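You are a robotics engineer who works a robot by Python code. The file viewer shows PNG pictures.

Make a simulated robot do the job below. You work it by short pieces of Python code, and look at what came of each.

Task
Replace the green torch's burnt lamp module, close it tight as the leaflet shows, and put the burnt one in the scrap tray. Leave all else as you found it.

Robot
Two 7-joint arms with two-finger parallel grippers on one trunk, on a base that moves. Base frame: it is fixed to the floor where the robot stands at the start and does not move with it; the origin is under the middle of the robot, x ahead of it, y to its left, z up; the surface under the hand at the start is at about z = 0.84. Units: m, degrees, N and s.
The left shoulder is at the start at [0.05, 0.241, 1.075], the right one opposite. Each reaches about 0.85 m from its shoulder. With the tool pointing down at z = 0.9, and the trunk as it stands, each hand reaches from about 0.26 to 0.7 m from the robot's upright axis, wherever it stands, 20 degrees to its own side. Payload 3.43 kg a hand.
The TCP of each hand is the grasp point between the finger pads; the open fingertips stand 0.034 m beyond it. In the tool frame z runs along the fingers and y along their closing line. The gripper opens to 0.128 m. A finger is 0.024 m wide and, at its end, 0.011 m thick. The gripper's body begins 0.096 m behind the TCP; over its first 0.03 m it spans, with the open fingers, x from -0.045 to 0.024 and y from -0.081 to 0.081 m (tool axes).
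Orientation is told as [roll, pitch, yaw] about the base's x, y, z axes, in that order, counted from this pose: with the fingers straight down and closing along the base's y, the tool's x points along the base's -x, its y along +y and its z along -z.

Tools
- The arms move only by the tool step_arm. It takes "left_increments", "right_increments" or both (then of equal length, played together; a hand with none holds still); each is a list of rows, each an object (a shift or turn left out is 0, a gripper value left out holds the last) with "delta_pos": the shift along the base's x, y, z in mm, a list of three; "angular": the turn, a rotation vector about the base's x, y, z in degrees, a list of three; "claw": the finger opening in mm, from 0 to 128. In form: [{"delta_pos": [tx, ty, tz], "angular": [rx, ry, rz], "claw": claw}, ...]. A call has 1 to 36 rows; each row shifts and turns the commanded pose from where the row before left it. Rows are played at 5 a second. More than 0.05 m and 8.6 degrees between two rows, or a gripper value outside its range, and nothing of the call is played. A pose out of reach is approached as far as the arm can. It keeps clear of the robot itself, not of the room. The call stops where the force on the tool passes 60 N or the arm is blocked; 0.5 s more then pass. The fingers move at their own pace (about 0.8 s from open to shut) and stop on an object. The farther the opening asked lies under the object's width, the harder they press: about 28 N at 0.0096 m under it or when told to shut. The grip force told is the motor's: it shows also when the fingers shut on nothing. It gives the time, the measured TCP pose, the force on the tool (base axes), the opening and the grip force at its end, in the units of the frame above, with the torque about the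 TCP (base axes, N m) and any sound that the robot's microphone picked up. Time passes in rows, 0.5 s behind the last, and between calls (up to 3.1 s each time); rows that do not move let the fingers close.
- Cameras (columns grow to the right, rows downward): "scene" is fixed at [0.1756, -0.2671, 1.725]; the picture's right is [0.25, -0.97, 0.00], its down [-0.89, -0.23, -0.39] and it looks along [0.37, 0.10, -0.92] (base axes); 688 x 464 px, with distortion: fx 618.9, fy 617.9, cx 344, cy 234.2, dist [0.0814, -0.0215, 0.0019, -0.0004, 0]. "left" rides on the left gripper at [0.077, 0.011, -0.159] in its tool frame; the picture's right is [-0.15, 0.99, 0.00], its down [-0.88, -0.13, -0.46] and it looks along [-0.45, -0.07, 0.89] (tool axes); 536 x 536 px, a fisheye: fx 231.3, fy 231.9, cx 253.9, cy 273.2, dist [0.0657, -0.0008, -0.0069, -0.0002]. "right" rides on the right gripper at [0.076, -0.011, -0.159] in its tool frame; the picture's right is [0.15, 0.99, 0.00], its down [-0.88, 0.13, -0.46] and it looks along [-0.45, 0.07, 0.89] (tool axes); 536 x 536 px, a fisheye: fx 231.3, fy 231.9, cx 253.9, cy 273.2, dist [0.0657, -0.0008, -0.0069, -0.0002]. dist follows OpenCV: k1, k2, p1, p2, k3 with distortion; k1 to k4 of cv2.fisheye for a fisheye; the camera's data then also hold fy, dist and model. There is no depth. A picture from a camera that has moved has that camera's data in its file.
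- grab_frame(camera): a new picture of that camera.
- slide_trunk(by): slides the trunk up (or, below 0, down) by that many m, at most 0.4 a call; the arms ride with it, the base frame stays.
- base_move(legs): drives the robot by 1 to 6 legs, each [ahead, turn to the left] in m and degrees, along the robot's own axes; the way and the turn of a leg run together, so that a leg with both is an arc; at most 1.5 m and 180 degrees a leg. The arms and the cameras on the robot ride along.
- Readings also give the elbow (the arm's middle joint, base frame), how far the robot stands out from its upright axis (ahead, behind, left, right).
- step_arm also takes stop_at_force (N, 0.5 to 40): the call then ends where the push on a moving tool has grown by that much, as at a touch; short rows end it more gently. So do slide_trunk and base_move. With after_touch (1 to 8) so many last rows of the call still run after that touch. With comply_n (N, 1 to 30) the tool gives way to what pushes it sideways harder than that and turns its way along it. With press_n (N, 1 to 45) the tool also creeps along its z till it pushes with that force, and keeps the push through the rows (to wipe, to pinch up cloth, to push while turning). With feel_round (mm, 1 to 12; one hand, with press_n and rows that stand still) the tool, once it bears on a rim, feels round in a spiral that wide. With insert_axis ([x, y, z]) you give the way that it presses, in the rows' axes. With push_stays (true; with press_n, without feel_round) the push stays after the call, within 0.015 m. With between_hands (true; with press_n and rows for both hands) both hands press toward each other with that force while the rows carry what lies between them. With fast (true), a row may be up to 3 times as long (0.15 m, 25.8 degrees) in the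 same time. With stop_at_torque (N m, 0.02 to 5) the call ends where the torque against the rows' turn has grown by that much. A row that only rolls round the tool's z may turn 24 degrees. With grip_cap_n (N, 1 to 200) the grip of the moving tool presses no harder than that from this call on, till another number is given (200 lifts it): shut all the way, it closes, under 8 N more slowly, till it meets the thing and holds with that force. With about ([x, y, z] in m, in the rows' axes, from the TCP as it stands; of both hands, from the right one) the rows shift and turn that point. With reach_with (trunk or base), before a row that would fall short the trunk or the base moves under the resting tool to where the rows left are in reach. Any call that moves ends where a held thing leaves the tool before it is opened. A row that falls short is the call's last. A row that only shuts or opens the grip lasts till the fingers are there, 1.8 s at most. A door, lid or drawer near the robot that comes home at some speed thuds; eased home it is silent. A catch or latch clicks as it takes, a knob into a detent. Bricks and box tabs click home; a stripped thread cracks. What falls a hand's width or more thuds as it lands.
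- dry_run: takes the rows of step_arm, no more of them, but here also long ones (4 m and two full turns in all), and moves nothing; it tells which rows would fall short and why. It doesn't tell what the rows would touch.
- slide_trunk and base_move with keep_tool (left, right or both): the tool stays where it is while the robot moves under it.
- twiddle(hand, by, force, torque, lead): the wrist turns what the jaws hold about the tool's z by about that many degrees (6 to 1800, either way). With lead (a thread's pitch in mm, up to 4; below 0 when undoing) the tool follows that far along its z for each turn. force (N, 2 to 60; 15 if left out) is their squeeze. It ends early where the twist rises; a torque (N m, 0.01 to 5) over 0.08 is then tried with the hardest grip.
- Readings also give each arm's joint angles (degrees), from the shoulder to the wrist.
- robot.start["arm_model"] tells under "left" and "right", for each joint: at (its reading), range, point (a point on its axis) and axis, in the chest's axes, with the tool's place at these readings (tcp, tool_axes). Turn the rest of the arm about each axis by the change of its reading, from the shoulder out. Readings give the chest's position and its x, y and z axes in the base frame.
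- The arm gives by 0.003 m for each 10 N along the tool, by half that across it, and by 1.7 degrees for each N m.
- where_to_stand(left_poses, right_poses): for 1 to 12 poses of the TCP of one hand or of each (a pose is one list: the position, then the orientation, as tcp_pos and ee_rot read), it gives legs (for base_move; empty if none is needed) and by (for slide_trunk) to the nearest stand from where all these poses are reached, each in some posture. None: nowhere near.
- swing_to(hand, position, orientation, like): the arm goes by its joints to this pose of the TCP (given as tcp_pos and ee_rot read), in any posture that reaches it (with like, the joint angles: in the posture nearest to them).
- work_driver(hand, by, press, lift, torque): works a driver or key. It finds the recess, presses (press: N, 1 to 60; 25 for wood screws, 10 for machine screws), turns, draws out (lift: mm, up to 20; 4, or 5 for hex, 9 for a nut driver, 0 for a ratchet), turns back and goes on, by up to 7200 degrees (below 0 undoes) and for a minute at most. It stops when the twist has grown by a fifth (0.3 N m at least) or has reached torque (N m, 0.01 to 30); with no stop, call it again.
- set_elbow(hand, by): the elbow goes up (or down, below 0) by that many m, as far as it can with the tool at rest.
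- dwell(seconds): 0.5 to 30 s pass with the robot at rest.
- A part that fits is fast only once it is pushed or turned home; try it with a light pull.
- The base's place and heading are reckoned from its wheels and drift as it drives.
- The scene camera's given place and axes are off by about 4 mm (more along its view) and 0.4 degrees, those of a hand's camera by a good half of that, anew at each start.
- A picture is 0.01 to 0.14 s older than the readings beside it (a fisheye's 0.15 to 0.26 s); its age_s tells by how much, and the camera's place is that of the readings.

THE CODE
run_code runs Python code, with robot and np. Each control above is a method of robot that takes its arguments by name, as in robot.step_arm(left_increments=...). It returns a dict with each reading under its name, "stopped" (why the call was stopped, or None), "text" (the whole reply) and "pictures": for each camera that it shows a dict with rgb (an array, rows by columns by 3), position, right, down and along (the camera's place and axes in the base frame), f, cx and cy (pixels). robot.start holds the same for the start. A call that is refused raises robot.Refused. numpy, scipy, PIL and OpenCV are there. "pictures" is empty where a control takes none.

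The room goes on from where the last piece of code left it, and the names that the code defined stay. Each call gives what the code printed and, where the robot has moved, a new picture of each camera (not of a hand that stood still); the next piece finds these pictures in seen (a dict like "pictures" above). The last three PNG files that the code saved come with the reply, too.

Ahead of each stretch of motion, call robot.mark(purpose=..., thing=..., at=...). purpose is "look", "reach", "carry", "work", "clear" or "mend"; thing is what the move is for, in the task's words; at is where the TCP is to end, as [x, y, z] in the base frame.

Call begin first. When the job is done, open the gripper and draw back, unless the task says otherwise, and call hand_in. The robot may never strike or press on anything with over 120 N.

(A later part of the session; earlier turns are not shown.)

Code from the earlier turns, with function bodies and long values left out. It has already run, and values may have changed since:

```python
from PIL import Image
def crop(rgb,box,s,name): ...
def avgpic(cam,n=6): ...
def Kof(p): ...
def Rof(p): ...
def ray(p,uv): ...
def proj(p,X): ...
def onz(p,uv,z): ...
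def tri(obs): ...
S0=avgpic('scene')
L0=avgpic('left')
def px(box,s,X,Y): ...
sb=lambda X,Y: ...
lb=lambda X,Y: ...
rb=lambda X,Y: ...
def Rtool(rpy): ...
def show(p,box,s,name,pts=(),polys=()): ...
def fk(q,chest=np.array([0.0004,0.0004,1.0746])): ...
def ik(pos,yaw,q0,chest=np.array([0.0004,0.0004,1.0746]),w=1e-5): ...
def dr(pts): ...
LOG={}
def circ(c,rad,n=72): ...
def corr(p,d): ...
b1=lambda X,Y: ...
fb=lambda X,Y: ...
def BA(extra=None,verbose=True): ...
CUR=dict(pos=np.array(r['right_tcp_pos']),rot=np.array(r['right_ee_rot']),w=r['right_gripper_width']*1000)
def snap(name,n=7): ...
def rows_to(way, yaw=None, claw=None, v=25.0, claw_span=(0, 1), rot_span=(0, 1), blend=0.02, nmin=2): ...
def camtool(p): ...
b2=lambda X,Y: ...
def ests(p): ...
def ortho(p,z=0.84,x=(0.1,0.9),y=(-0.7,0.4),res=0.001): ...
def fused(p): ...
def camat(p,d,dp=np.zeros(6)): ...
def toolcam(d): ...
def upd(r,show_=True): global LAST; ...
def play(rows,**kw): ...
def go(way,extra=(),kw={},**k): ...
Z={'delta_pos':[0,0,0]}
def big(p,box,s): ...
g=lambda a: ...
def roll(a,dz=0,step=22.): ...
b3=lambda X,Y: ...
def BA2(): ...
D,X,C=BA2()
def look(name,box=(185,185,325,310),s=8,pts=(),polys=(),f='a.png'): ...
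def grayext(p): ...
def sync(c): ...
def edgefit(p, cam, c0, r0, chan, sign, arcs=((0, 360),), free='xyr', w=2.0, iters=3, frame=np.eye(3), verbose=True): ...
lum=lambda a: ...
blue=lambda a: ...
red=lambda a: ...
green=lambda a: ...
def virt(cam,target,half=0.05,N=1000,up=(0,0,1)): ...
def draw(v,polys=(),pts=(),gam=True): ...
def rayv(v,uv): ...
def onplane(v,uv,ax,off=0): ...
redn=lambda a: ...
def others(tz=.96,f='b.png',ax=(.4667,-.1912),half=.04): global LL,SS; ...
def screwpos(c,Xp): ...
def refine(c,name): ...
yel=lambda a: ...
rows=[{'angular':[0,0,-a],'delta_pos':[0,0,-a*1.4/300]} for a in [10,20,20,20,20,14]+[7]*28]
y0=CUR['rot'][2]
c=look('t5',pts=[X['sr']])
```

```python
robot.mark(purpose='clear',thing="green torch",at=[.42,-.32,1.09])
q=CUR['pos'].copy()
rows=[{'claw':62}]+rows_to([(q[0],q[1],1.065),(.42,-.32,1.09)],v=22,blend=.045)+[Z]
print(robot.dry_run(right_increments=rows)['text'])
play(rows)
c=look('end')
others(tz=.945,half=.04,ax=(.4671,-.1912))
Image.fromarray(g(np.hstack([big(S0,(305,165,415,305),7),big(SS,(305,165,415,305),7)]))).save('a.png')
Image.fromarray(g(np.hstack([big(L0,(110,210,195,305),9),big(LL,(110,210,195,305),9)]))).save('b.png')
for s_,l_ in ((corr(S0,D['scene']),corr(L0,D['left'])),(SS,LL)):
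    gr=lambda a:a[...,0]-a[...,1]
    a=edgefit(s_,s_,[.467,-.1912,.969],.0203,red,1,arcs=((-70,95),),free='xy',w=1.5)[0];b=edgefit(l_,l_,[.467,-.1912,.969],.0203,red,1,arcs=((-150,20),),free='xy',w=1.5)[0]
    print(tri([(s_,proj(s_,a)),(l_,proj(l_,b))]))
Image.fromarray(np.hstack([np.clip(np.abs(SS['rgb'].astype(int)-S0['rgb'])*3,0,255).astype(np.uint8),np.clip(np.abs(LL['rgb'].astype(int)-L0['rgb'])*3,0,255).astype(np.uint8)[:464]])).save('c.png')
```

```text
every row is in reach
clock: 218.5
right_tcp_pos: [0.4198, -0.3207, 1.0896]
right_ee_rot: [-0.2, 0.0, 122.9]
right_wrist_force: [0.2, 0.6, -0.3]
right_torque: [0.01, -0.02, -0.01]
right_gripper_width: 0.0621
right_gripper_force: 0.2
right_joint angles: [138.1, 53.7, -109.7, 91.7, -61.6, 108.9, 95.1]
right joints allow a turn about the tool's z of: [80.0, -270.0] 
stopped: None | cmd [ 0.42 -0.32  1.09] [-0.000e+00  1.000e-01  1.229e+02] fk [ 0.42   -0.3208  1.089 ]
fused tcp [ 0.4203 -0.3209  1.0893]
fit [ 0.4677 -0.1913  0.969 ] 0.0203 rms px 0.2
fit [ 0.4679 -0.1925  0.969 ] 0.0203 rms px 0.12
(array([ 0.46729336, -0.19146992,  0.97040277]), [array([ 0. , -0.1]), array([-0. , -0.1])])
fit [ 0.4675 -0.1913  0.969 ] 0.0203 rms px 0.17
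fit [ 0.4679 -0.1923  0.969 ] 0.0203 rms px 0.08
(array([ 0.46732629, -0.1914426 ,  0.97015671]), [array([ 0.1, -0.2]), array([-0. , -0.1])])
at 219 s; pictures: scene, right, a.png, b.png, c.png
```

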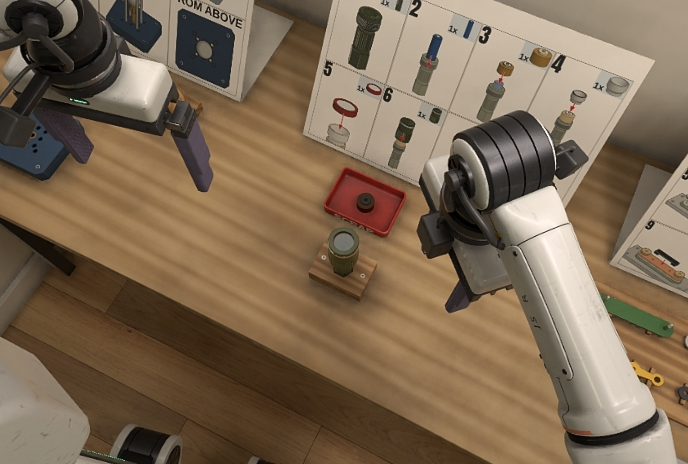

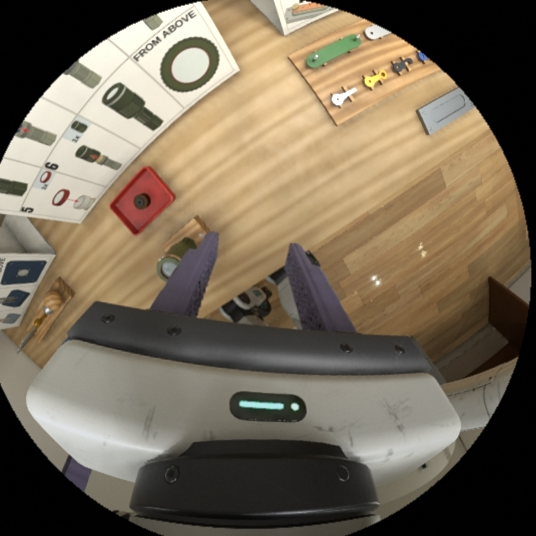

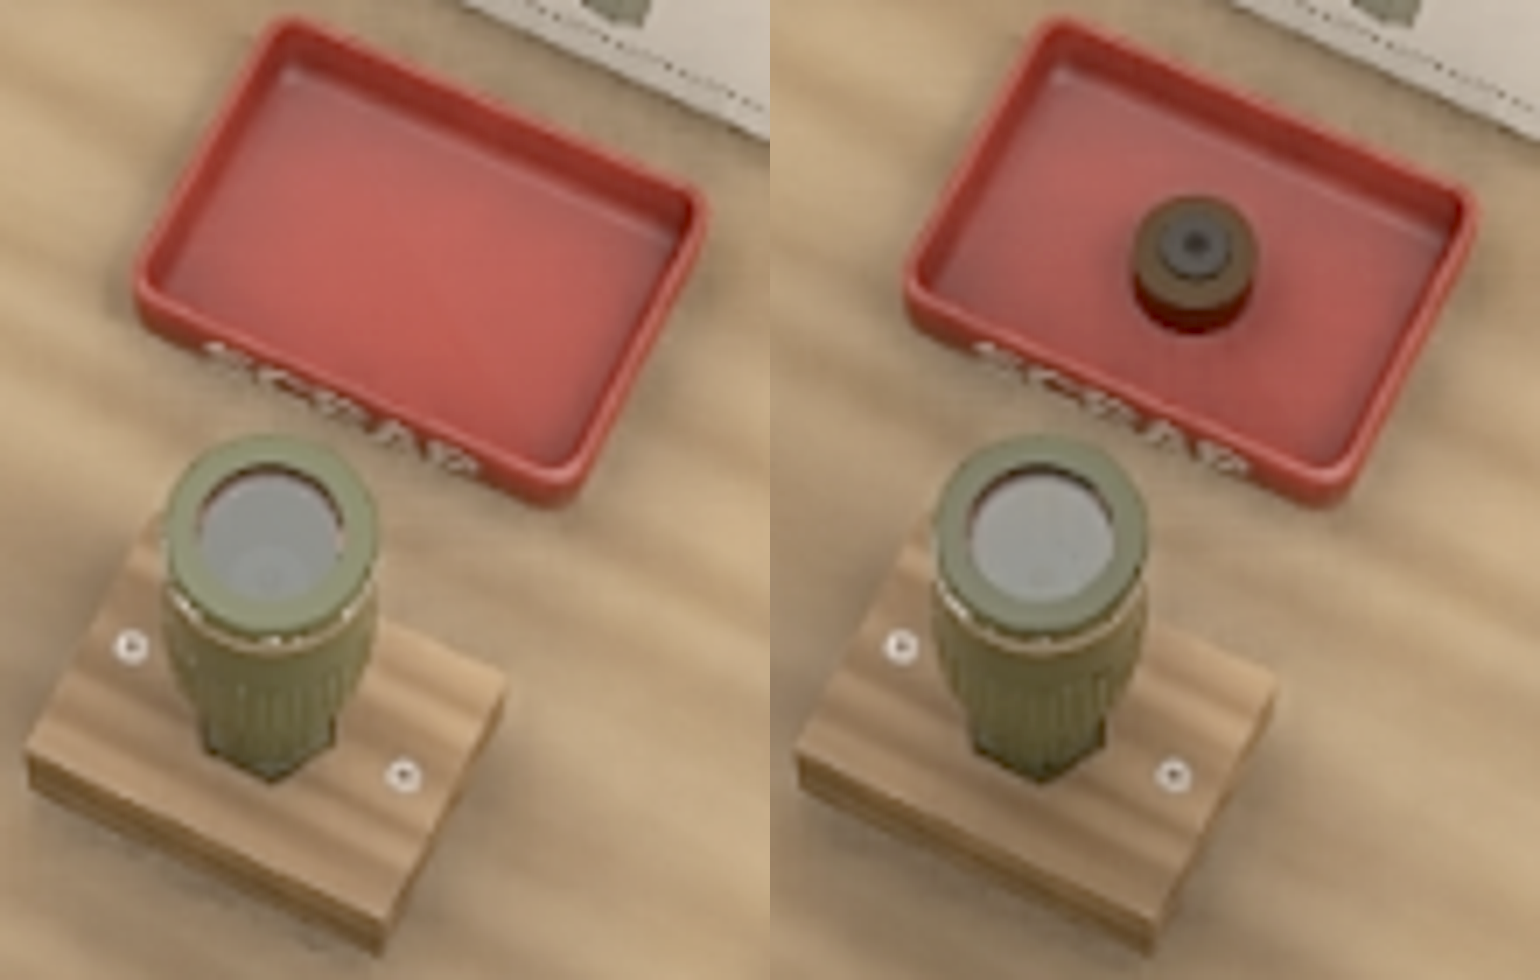

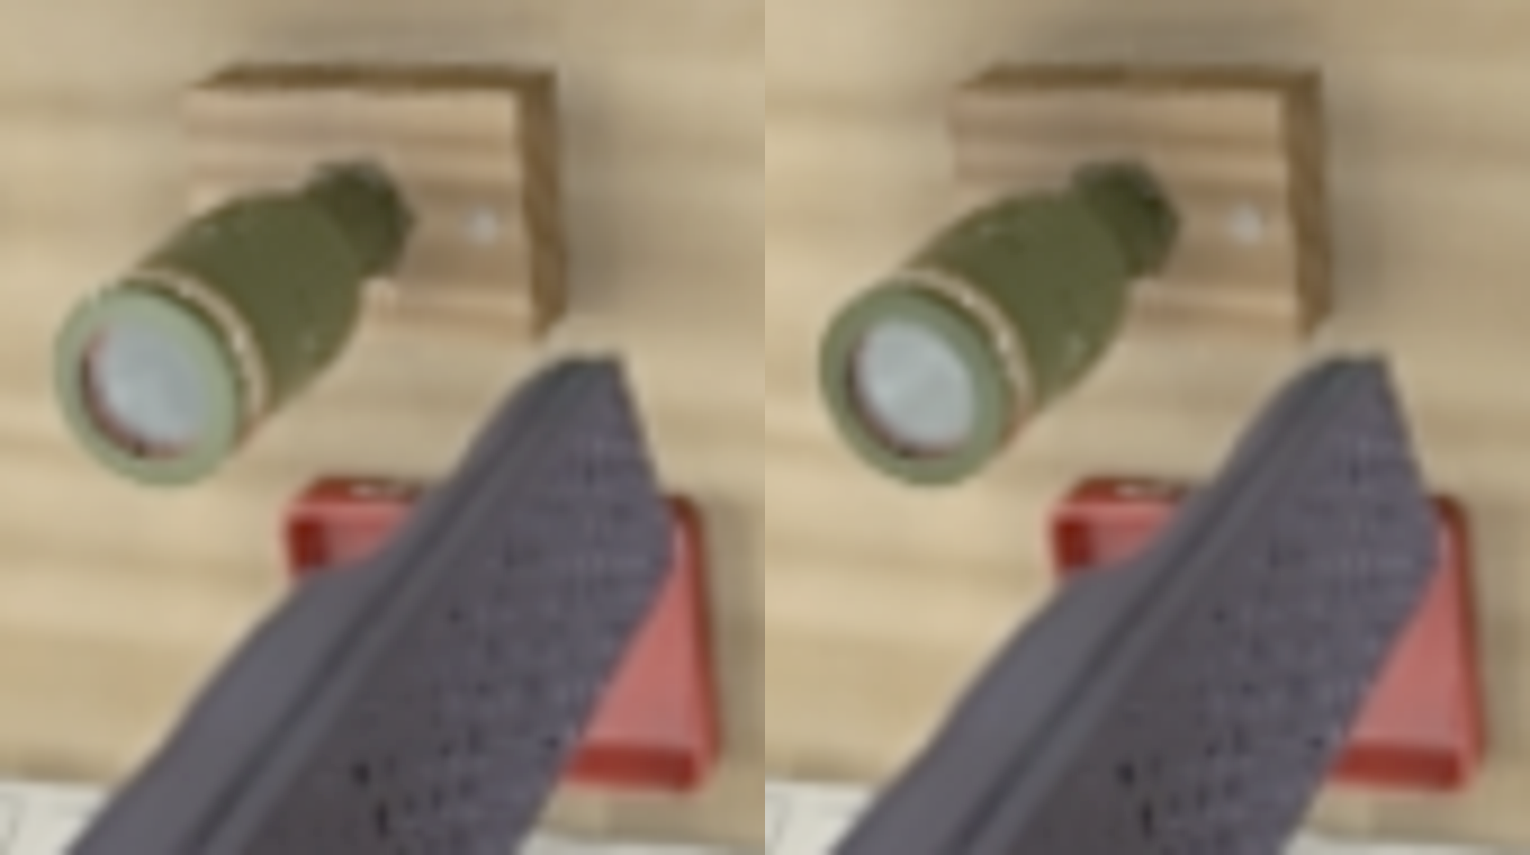

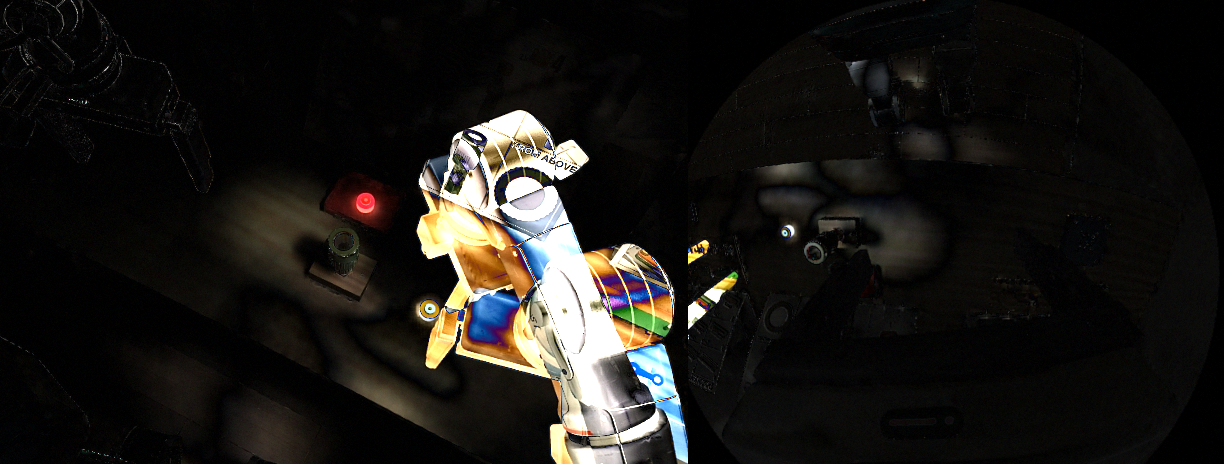

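Request:
hand_in()

```text
Handed in.
```

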